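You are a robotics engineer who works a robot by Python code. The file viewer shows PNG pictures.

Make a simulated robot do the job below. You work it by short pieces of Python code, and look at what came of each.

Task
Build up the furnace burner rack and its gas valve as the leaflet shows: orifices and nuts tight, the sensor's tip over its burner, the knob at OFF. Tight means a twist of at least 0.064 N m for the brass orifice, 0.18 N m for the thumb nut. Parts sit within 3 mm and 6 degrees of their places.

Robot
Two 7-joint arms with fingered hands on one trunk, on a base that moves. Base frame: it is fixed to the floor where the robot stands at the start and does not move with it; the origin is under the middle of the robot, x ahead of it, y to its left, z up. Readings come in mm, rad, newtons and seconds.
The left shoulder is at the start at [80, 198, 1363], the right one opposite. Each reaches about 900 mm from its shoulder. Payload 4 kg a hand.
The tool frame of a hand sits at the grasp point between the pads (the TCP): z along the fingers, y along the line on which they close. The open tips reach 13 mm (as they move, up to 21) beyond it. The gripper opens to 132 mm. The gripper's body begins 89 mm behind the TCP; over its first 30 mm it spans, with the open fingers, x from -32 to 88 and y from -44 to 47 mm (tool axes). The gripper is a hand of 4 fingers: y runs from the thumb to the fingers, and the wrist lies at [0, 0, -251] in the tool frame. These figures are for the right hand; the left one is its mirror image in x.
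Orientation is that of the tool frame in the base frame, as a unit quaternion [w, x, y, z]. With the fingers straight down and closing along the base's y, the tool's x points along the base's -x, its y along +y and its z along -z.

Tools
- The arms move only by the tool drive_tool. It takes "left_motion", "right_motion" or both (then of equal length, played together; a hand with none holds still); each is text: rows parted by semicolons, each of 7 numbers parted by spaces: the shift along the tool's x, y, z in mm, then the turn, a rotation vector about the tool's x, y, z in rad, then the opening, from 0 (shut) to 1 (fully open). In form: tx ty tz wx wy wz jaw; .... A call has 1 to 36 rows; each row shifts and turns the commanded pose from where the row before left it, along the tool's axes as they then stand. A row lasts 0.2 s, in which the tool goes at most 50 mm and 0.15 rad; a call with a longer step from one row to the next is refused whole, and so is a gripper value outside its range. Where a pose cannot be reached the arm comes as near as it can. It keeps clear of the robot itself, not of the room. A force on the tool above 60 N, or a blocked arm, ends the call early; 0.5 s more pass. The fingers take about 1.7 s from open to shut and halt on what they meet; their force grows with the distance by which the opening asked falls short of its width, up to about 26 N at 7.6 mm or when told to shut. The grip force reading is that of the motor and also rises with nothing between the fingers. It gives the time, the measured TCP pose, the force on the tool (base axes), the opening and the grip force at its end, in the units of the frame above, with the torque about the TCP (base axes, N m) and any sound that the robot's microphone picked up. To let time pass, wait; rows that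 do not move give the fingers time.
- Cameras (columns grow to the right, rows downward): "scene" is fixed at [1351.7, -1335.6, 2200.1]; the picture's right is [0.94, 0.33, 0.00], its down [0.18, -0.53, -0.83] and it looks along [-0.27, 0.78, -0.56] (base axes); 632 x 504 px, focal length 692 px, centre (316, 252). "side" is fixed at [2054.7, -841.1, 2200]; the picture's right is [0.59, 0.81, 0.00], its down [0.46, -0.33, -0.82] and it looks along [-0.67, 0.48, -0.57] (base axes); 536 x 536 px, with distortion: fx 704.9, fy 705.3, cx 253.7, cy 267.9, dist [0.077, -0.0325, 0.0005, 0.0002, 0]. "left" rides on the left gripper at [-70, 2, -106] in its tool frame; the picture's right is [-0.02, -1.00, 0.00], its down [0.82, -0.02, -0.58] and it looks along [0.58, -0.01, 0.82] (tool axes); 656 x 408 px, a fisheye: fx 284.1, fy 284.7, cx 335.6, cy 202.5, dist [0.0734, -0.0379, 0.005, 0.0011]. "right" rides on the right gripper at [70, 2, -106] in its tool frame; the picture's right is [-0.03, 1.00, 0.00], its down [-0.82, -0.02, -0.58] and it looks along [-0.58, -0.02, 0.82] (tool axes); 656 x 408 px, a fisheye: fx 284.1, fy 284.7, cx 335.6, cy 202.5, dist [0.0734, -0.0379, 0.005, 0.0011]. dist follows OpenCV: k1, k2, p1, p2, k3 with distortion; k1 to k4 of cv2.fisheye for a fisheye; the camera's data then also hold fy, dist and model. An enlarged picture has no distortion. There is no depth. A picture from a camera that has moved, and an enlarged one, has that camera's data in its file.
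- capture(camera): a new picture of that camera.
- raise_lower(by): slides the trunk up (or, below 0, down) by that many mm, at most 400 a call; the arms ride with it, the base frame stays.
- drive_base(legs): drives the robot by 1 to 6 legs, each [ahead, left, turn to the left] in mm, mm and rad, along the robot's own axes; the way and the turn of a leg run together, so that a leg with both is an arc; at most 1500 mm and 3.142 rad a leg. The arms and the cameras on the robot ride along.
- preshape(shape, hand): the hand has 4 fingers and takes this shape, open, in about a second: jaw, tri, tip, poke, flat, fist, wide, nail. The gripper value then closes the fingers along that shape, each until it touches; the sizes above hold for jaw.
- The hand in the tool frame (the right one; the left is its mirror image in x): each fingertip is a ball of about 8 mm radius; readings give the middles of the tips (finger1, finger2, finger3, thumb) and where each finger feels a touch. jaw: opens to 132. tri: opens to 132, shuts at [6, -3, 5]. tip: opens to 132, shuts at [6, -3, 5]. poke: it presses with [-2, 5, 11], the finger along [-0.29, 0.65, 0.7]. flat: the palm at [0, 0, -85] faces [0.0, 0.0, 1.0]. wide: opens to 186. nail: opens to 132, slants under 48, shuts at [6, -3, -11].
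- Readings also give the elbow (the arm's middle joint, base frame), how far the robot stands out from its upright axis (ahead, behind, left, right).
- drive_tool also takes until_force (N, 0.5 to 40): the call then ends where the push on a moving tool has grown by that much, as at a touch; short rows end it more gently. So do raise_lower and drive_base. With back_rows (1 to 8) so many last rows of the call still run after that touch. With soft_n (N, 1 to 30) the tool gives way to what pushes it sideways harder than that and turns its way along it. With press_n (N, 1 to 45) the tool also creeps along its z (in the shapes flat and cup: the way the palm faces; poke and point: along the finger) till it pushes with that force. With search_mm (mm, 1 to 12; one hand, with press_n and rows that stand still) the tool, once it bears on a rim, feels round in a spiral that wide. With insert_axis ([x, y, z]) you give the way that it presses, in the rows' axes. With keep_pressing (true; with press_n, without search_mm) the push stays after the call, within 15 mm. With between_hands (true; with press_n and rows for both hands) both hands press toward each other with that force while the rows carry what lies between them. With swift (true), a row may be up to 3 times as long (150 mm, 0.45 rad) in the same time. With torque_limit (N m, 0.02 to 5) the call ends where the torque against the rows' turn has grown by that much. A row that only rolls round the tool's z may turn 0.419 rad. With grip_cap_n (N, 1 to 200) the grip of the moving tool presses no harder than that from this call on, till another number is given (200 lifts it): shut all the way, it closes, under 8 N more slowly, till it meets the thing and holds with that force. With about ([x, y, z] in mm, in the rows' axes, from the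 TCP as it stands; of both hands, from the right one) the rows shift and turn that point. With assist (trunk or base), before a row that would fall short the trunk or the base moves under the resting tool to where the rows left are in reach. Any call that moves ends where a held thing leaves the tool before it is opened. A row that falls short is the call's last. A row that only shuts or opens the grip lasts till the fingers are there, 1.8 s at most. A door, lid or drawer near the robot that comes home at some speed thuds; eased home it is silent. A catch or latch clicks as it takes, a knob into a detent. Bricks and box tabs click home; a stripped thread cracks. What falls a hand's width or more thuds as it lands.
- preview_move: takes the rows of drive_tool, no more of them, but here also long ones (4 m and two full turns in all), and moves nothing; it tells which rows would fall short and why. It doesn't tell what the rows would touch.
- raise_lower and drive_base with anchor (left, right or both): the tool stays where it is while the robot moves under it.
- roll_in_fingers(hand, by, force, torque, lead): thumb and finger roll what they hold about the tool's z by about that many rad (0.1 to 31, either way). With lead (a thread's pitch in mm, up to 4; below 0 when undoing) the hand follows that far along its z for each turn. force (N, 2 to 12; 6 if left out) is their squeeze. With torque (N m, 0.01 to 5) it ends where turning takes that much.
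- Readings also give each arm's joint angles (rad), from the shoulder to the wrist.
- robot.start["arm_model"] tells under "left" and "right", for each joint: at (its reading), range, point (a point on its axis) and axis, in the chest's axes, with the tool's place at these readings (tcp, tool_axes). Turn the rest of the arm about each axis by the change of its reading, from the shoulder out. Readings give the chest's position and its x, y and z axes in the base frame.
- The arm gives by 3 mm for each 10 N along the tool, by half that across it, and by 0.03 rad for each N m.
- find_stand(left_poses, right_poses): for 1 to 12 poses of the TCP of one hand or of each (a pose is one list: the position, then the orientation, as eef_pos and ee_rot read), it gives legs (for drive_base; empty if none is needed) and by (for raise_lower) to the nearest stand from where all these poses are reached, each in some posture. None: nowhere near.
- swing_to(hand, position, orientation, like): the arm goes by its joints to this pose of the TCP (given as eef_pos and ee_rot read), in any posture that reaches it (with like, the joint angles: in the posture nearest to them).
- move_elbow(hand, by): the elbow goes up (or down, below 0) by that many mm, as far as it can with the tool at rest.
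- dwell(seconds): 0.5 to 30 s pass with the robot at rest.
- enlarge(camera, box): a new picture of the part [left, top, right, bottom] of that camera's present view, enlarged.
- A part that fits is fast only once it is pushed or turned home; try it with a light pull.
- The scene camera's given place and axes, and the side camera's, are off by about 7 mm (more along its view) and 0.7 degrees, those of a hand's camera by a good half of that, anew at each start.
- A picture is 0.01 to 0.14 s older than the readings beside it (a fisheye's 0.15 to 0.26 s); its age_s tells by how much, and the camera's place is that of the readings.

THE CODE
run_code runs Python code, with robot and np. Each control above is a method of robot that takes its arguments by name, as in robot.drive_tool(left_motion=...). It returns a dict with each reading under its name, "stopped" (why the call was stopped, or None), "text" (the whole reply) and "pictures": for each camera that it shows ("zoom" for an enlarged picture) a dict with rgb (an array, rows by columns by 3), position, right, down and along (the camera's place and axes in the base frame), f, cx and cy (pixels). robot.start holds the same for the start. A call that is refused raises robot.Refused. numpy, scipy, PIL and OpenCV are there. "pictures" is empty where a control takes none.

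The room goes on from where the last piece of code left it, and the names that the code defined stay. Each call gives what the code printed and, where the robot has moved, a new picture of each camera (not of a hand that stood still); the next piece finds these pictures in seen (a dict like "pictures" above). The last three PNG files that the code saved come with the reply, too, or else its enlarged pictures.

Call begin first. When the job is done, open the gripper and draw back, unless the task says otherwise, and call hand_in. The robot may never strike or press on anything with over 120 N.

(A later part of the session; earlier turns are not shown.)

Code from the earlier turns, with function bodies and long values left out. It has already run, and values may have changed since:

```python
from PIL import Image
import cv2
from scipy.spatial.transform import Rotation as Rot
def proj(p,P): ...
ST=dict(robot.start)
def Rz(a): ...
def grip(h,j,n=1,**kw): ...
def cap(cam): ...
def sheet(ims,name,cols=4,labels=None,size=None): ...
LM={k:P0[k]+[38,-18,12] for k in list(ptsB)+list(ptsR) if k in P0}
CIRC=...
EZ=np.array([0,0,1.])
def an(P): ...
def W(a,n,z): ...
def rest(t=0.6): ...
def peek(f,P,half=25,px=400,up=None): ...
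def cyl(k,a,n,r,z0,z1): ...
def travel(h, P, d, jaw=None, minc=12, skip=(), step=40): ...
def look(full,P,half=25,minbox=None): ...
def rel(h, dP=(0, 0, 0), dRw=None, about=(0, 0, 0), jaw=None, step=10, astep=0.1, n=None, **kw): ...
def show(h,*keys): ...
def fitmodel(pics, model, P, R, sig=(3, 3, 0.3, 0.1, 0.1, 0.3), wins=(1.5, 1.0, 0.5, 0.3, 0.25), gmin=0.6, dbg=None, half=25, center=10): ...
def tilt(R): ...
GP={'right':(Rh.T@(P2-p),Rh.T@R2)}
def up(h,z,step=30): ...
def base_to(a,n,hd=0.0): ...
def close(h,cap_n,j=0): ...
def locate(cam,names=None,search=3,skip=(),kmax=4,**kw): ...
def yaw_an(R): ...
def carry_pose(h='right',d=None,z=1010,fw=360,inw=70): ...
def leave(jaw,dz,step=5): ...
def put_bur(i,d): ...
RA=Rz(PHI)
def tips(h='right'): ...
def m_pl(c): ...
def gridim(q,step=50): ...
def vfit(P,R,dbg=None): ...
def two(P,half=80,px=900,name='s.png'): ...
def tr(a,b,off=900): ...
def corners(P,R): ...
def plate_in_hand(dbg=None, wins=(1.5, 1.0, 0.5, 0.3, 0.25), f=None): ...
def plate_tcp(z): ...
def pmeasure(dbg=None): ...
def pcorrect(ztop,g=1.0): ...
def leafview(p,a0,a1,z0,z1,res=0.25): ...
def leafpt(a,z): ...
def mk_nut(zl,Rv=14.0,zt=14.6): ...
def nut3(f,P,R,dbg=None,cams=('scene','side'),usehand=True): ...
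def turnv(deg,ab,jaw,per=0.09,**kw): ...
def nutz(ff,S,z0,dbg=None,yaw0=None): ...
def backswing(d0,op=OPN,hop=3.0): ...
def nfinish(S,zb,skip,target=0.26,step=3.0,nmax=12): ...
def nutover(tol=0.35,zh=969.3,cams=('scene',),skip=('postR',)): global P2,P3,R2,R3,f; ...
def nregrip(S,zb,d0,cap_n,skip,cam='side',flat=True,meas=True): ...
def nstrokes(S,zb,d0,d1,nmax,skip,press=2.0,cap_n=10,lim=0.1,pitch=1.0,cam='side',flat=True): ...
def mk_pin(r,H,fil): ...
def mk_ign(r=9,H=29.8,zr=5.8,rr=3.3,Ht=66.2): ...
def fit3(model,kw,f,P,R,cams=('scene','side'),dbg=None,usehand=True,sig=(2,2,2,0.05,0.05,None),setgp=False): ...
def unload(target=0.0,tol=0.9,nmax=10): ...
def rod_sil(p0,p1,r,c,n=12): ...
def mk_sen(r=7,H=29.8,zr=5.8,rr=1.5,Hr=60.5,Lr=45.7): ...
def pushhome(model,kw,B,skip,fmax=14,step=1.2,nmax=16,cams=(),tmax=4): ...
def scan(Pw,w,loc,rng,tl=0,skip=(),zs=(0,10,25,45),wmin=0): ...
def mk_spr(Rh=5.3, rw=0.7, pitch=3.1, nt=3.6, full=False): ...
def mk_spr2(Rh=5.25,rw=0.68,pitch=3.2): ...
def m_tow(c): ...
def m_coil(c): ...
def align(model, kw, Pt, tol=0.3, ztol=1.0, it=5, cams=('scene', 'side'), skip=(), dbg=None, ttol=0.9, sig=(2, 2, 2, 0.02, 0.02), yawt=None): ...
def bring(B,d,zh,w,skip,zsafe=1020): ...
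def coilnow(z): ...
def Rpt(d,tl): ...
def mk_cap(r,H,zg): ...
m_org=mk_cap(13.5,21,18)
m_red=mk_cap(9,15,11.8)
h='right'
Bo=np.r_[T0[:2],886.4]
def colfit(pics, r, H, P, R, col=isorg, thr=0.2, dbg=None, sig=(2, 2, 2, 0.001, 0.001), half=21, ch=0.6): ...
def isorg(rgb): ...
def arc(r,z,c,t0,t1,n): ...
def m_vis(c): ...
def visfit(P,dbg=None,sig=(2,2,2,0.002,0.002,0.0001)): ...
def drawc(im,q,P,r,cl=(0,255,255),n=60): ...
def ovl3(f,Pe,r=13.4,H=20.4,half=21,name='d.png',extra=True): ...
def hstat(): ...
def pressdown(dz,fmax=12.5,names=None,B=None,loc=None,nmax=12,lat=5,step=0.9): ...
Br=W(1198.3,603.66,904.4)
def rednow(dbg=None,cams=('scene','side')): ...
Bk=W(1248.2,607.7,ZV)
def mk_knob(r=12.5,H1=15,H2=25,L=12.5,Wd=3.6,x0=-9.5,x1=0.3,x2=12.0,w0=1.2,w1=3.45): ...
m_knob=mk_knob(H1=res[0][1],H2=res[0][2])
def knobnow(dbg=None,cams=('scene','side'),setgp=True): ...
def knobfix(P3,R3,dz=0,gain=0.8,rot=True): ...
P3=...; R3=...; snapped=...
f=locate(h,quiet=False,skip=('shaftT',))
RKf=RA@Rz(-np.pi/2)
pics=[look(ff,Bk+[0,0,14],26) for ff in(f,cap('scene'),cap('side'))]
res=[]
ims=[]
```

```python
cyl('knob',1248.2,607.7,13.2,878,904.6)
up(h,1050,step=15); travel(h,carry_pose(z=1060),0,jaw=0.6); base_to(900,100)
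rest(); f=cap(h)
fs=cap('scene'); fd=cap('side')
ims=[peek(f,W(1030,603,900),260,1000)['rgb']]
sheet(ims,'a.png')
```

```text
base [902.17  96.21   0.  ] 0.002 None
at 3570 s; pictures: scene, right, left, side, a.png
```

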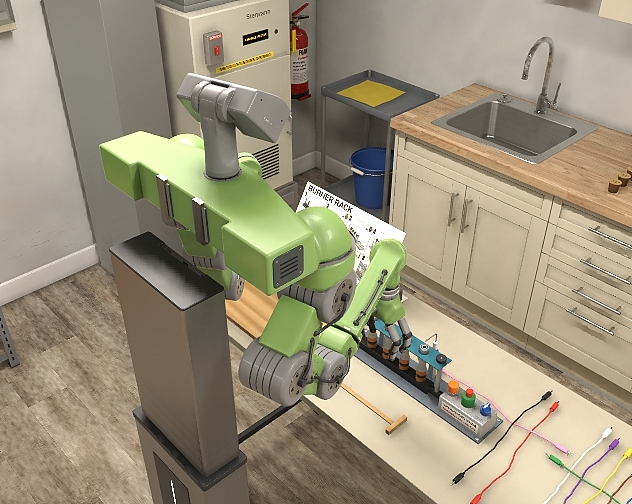

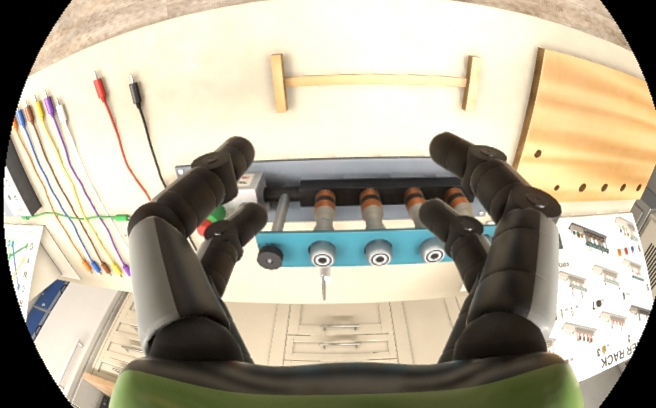

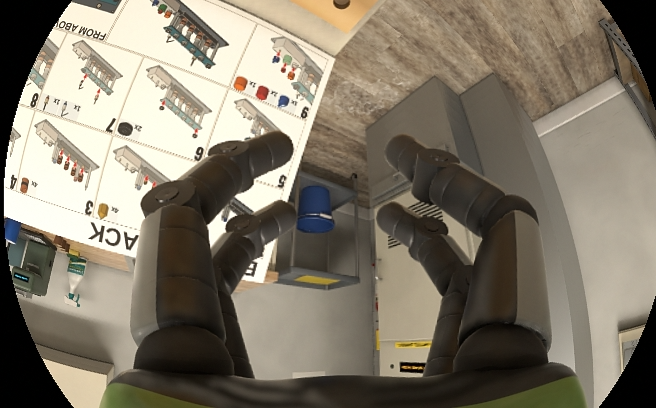

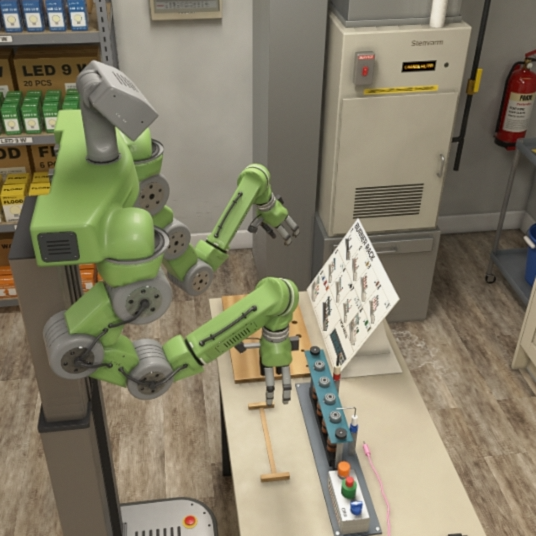

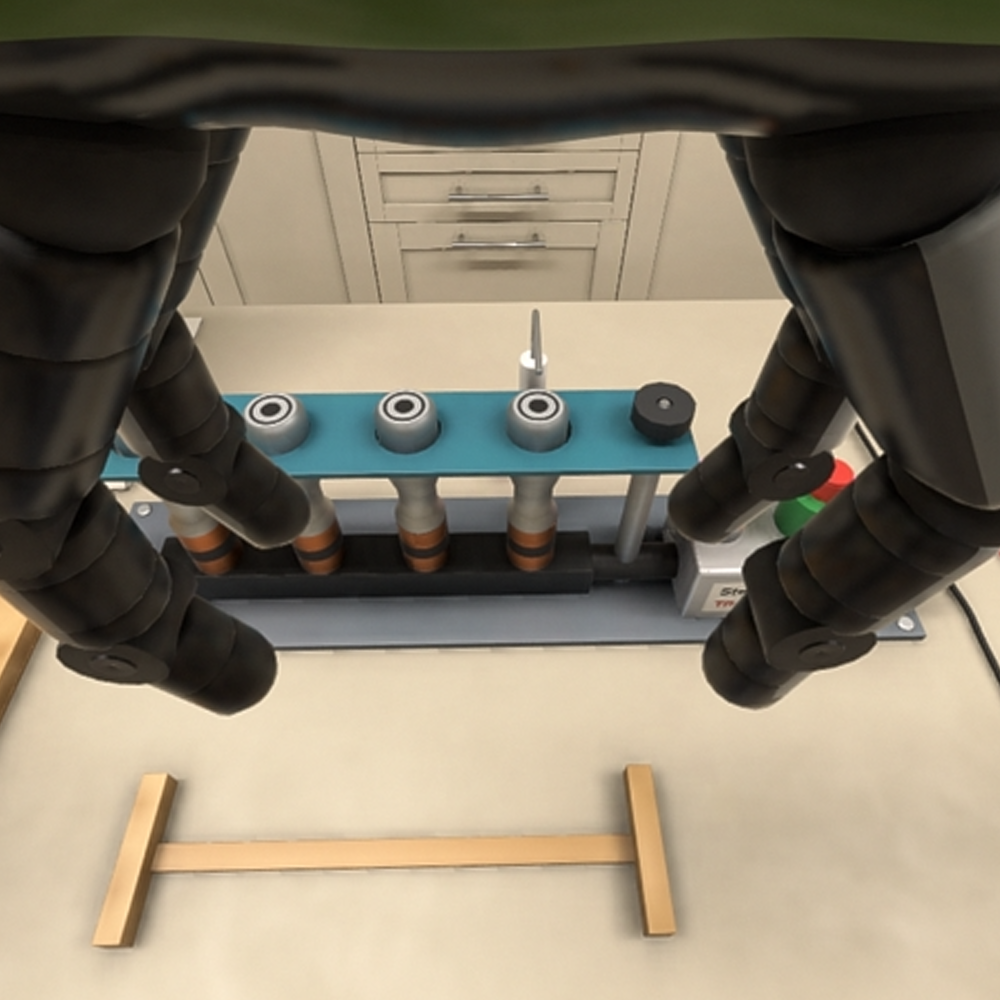

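```python
grip(h,1.0); base_to(720,55); base_to(600,-40); rest()
fs=cap('scene'); fd=cap('side')
def big(ff,P,half,w=1500,hh=900):
    # several enlarged tiles, joined in one upright view
    q0=None; out=None
    d=np.array(P,float)-ff['position']; dist=np.linalg.norm(d); d/=dist; rt=np.cross(d,EZ); rt/=np.linalg.norm(rt); dn=np.cross(d,rt)
    fq=w/2*dist/half; u,v=np.meshgrid(np.arange(w),np.arange(hh)); X=ff['position']+dist*(d+((u.ravel()-w/2)/fq)[:,None]*rt+((v.ravel()-hh/2)/fq)[:,None]*dn)
    out=np.zeros((hh,w,3),np.uint8)
    for z in [look(ff,P,half*1.1)]+[look(ff,W(a,610,900),115) for a in(860,1020,1190)]:
        if z is None: continue
        uv=proj(z,X).astype(np.float32); U,V=uv[:,0].reshape(hh,w),uv[:,1].reshape(hh,w); m=(U>2)&(V>2)&(U<z['rgb'].shape[1]-3)&(V<z['rgb'].shape[0]-3)
        out[m]=cv2.remap(z['rgb'],U,V,cv2.INTER_CUBIC)[m]
    return out
Image.fromarray(big(fs,W(1030,610,890),270,1600,1050)).save('a.png')
Image.fromarray(big(fd,W(1050,610,890),200,1100,1250)).save('b.png')
S0=robot.start['pictures']
sheet([S0['scene']['rgb'],fs['rgb'],S0['side']['rgb'],fd['rgb']],'c.png',2)
```

```text
base [715.43  56.85   0.  ] -0.001 None
  base [598.03 -38.57   0.  ] 0.005 None
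at 3576 s; pictures: scene, right, left, side, a.png, b.png, c.png
```

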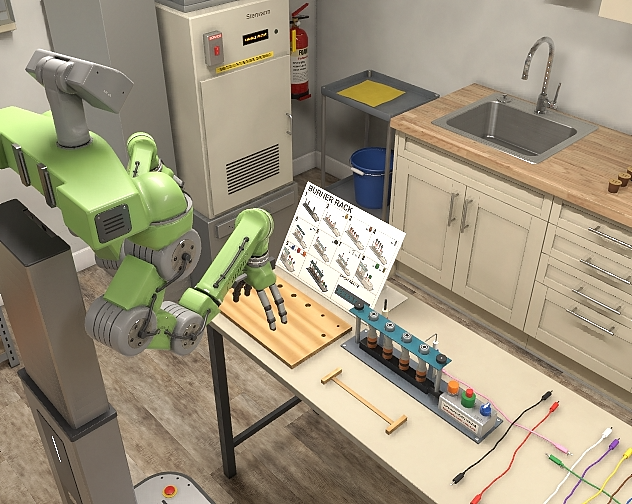

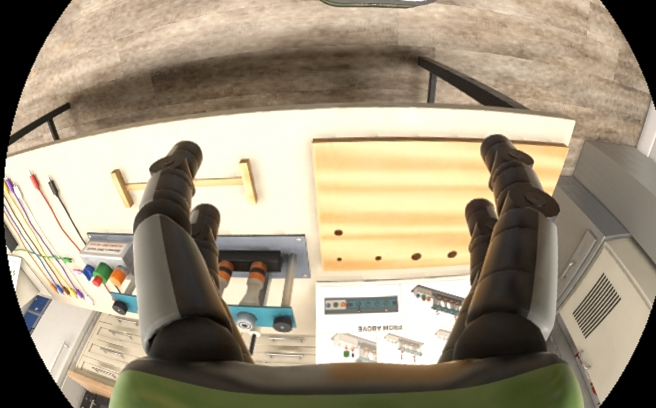

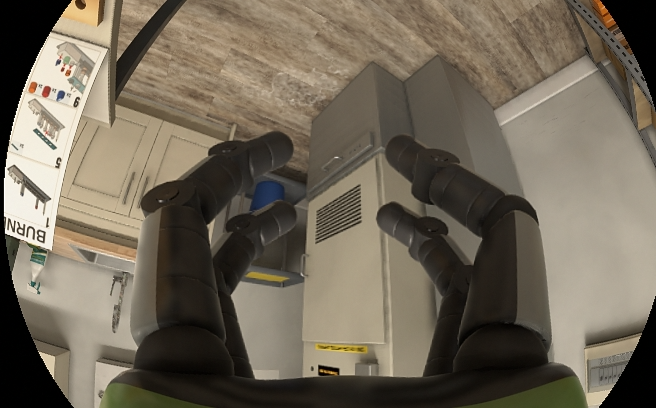

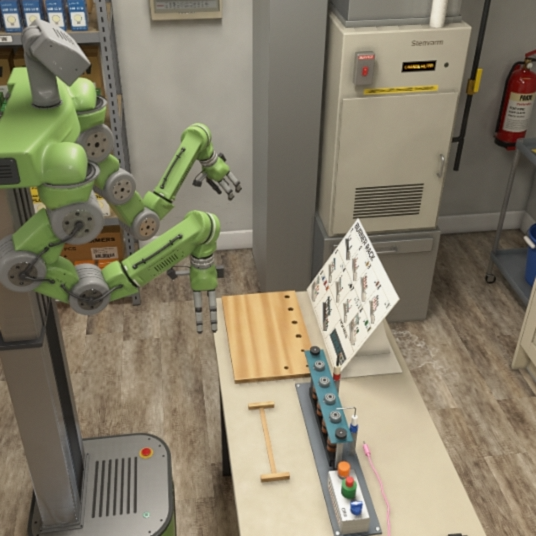

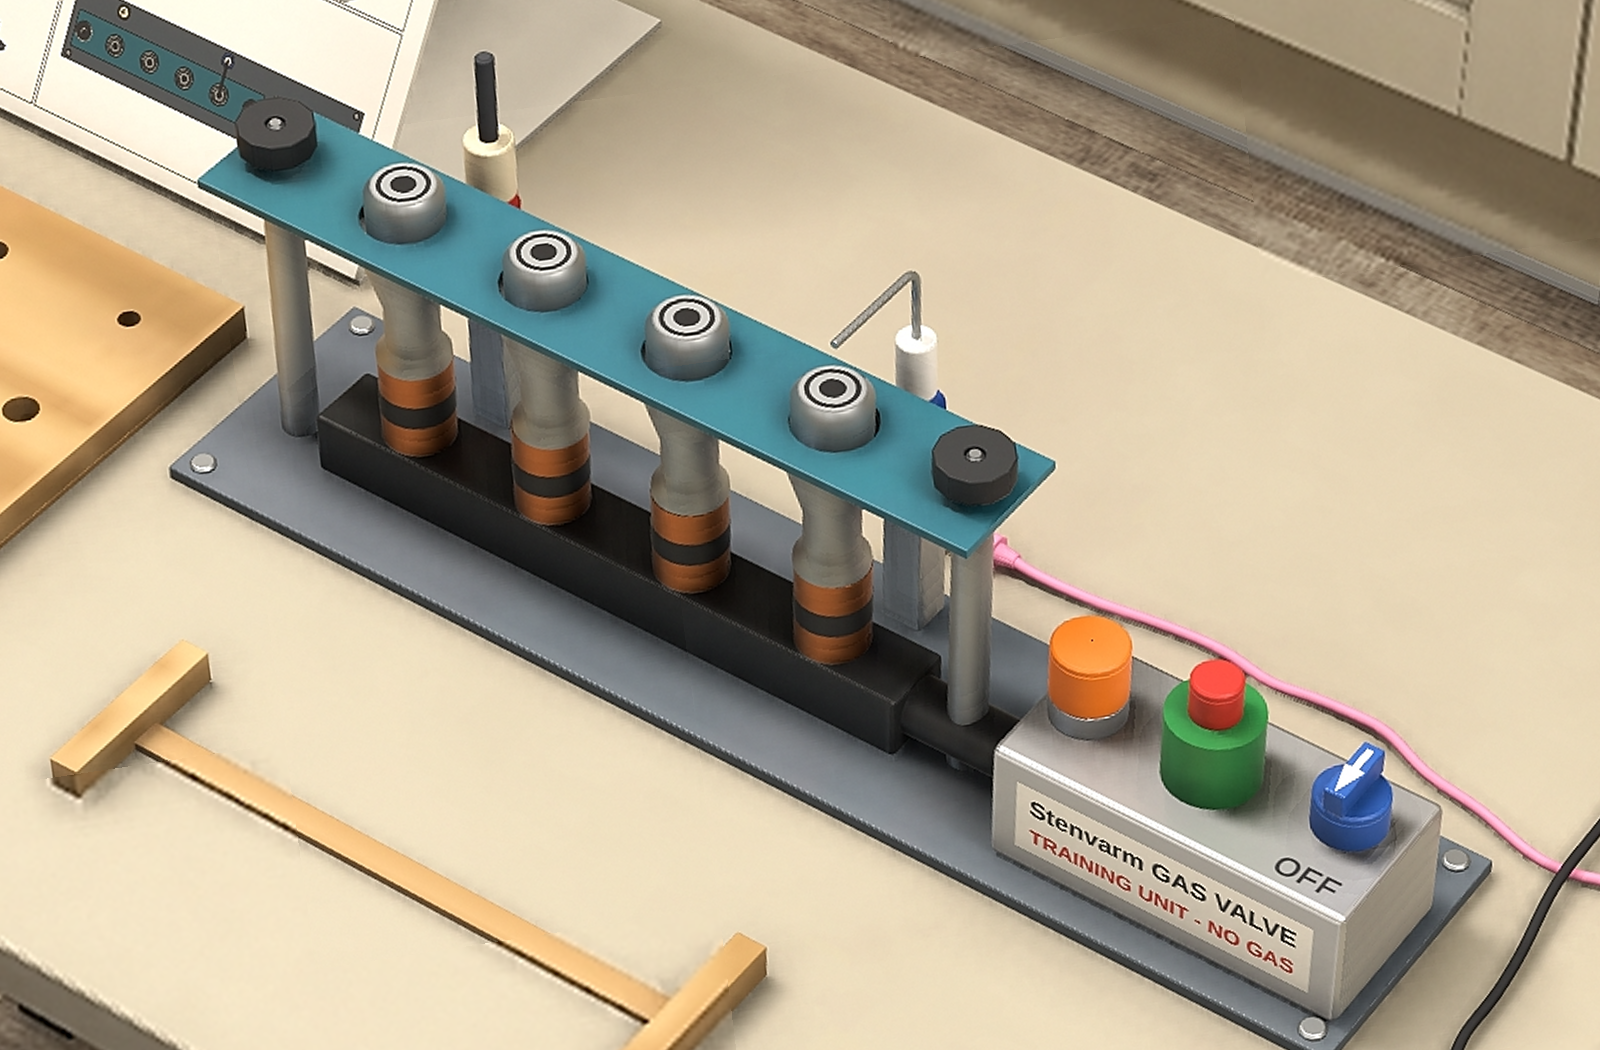

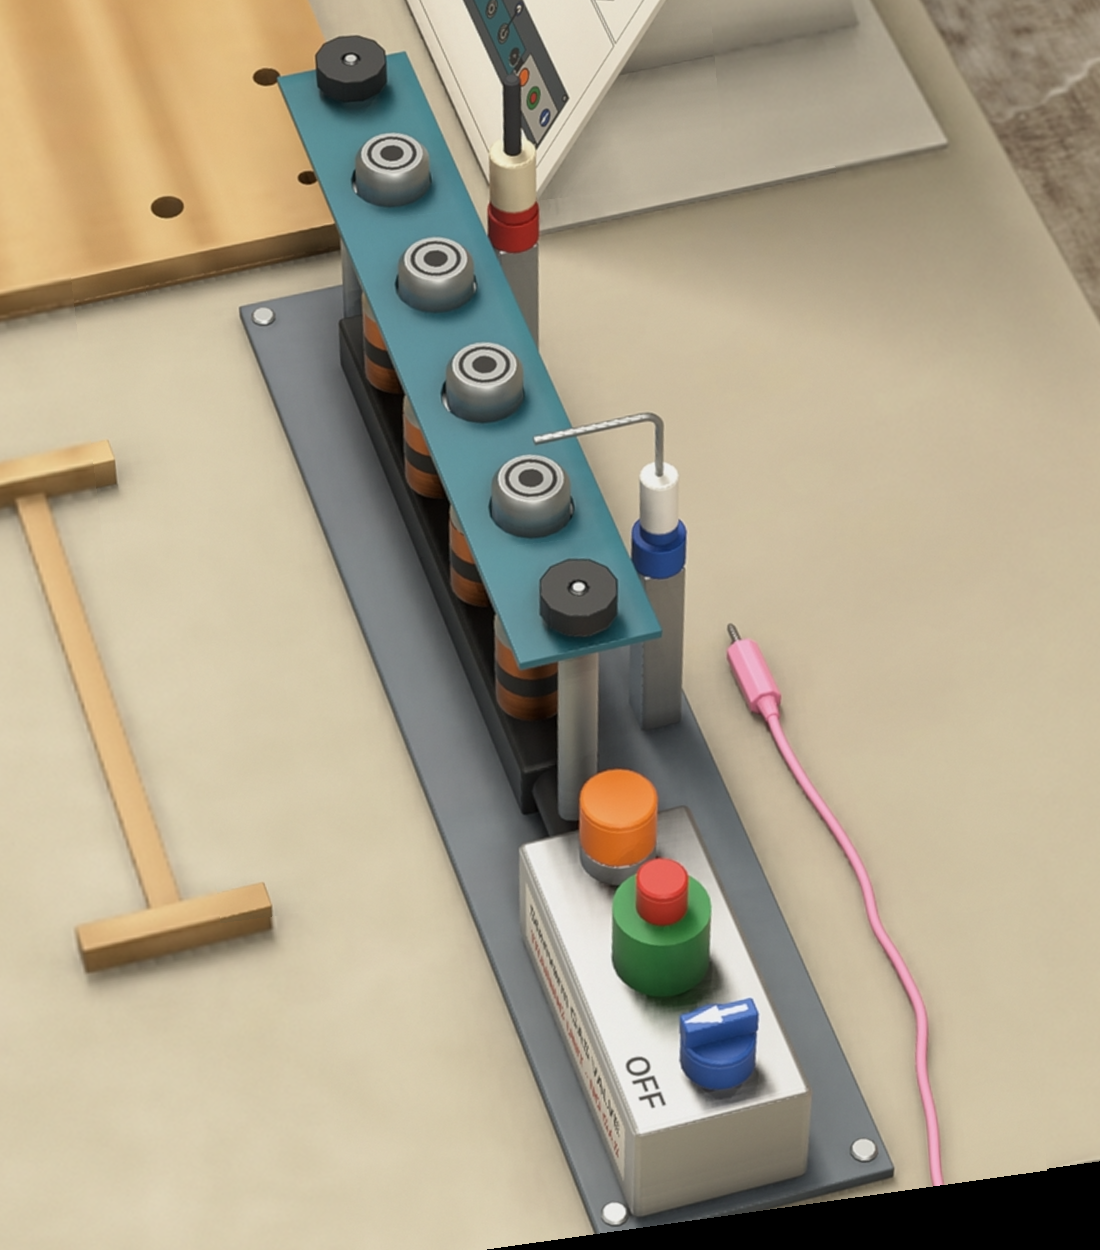

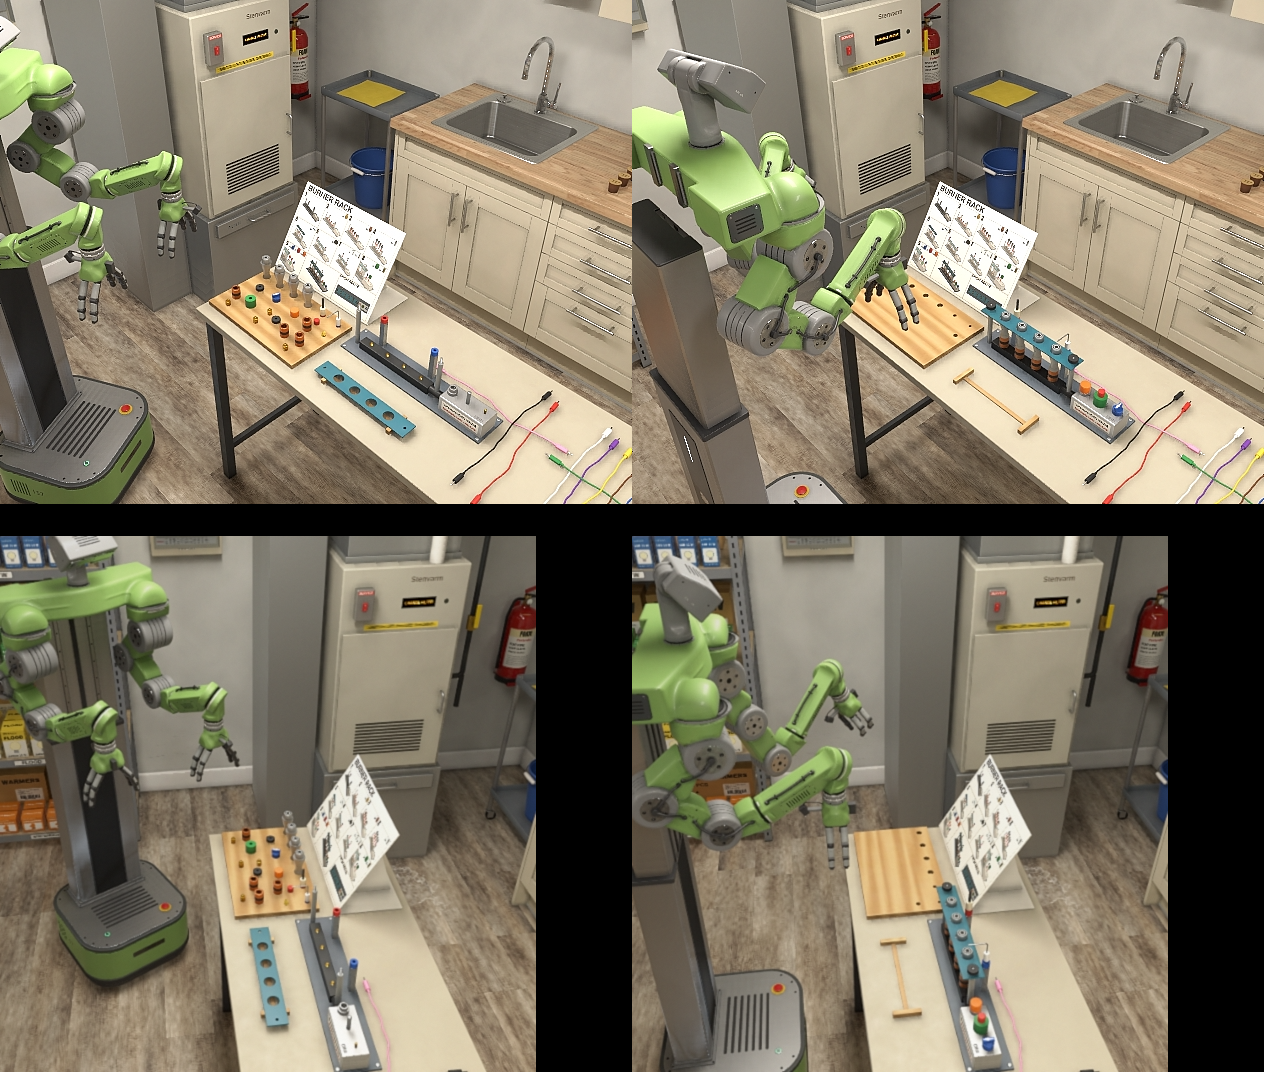

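```python
fs=cap('scene'); fd=cap('side')
for nm,m_,B_,R_,hf,cz in(('orange',m_org,Bo,np.eye(3),21,11),('red',m_red,Br,np.eye(3),15,8),('knob',m_knob,Bk+[0,0,2],RKf,20,13)):
    pics=[look(ff,B_+[0,0,cz],hf+6) for ff in(fs,fd)]
    P_,R2_,inl=fitmodel(pics,m_,B_,R_,sig=(2,2,2,0.03,0.03,0.1 if nm=='knob' else 0.0001),wins=(1.2,0.8,0.5,0.3),center=cz)
    print(nm,'off',an(P_-B_),'tilt',tilt(R2_),'inl %.2f'%inl,'yaw %.1f'%yaw_an(R2_) if nm=='knob' else '')
ims=[]
for ff in(fs,fd):
    Pt=LM['b4']+[0,0,19]; q=peek(ff,Pt,30,700); im=q['rgb'].copy()
    for u,v in proj(q,LM['b4']+np.outer(np.arange(0,26,1.5),EZ)): cv2.circle(im,(int(round(u)),int(round(v))),1,(255,0,255),-1)
    ims.append(im)
sheet(ims,'s.png',2); show(h); print(ST['left_grip_width'],an(ST['left_eef_pos']))
```

```text
orange off [-0.27  0.32  0.53] tilt [ 1.6  -1.19] inl 0.95 
red off [-0.32  0.36  0.17] tilt [ 1.6  -1.31] inl 0.91 
knob off [-0.18  0.11  0.4 ] tilt [0.31 0.29] inl 0.80 yaw -89.5
   force [0.8, 0.7, 0.5] | ft_torque [-0.01, -0.01, 0.01] | grip_width 131.9 | gripper_force 0.1 | tcp [ 728.2   321.94 1060.4 ] psi -0.0
   > right_mean force: [0.13, -0.26, -0.21]
   > stops so far: 2, the hardest at 62 N
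40.4 [ 124.78  442.29 1084.1 ]
at 3576 s; pictures: s.png
```

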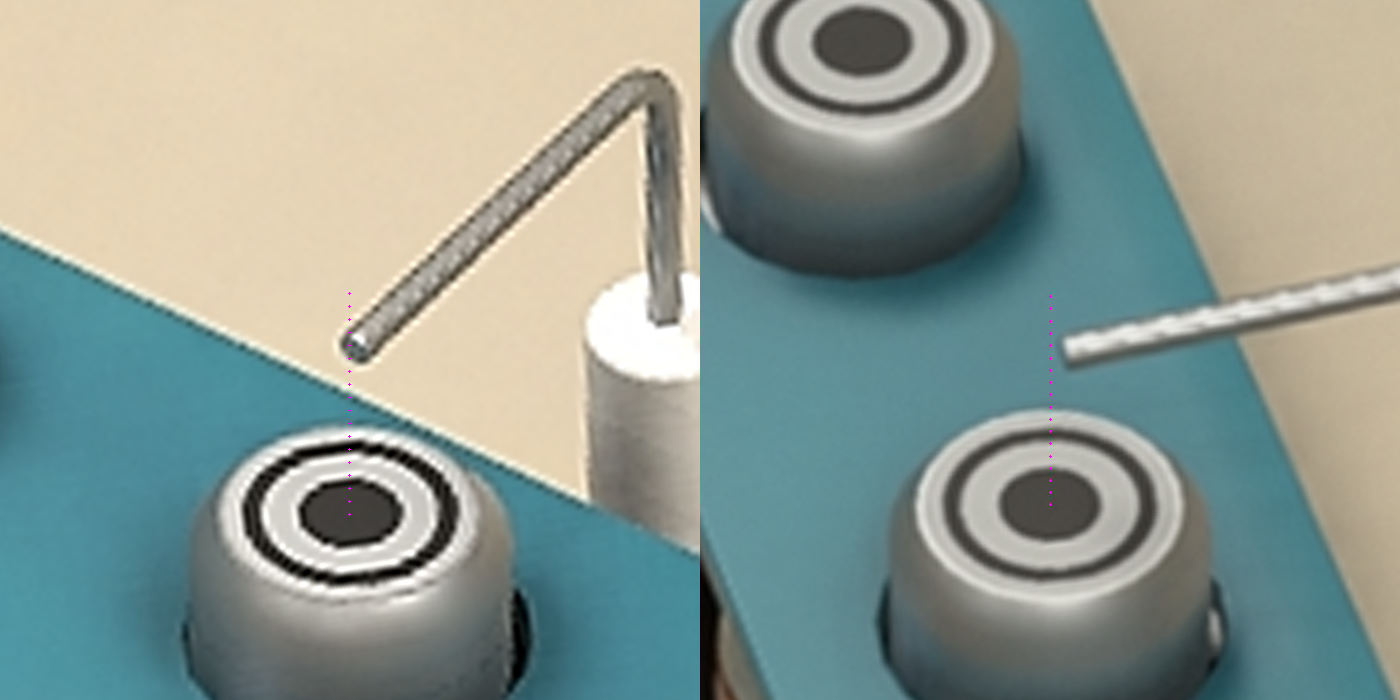

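Request:
hand_in()

```text
Handed in.
```

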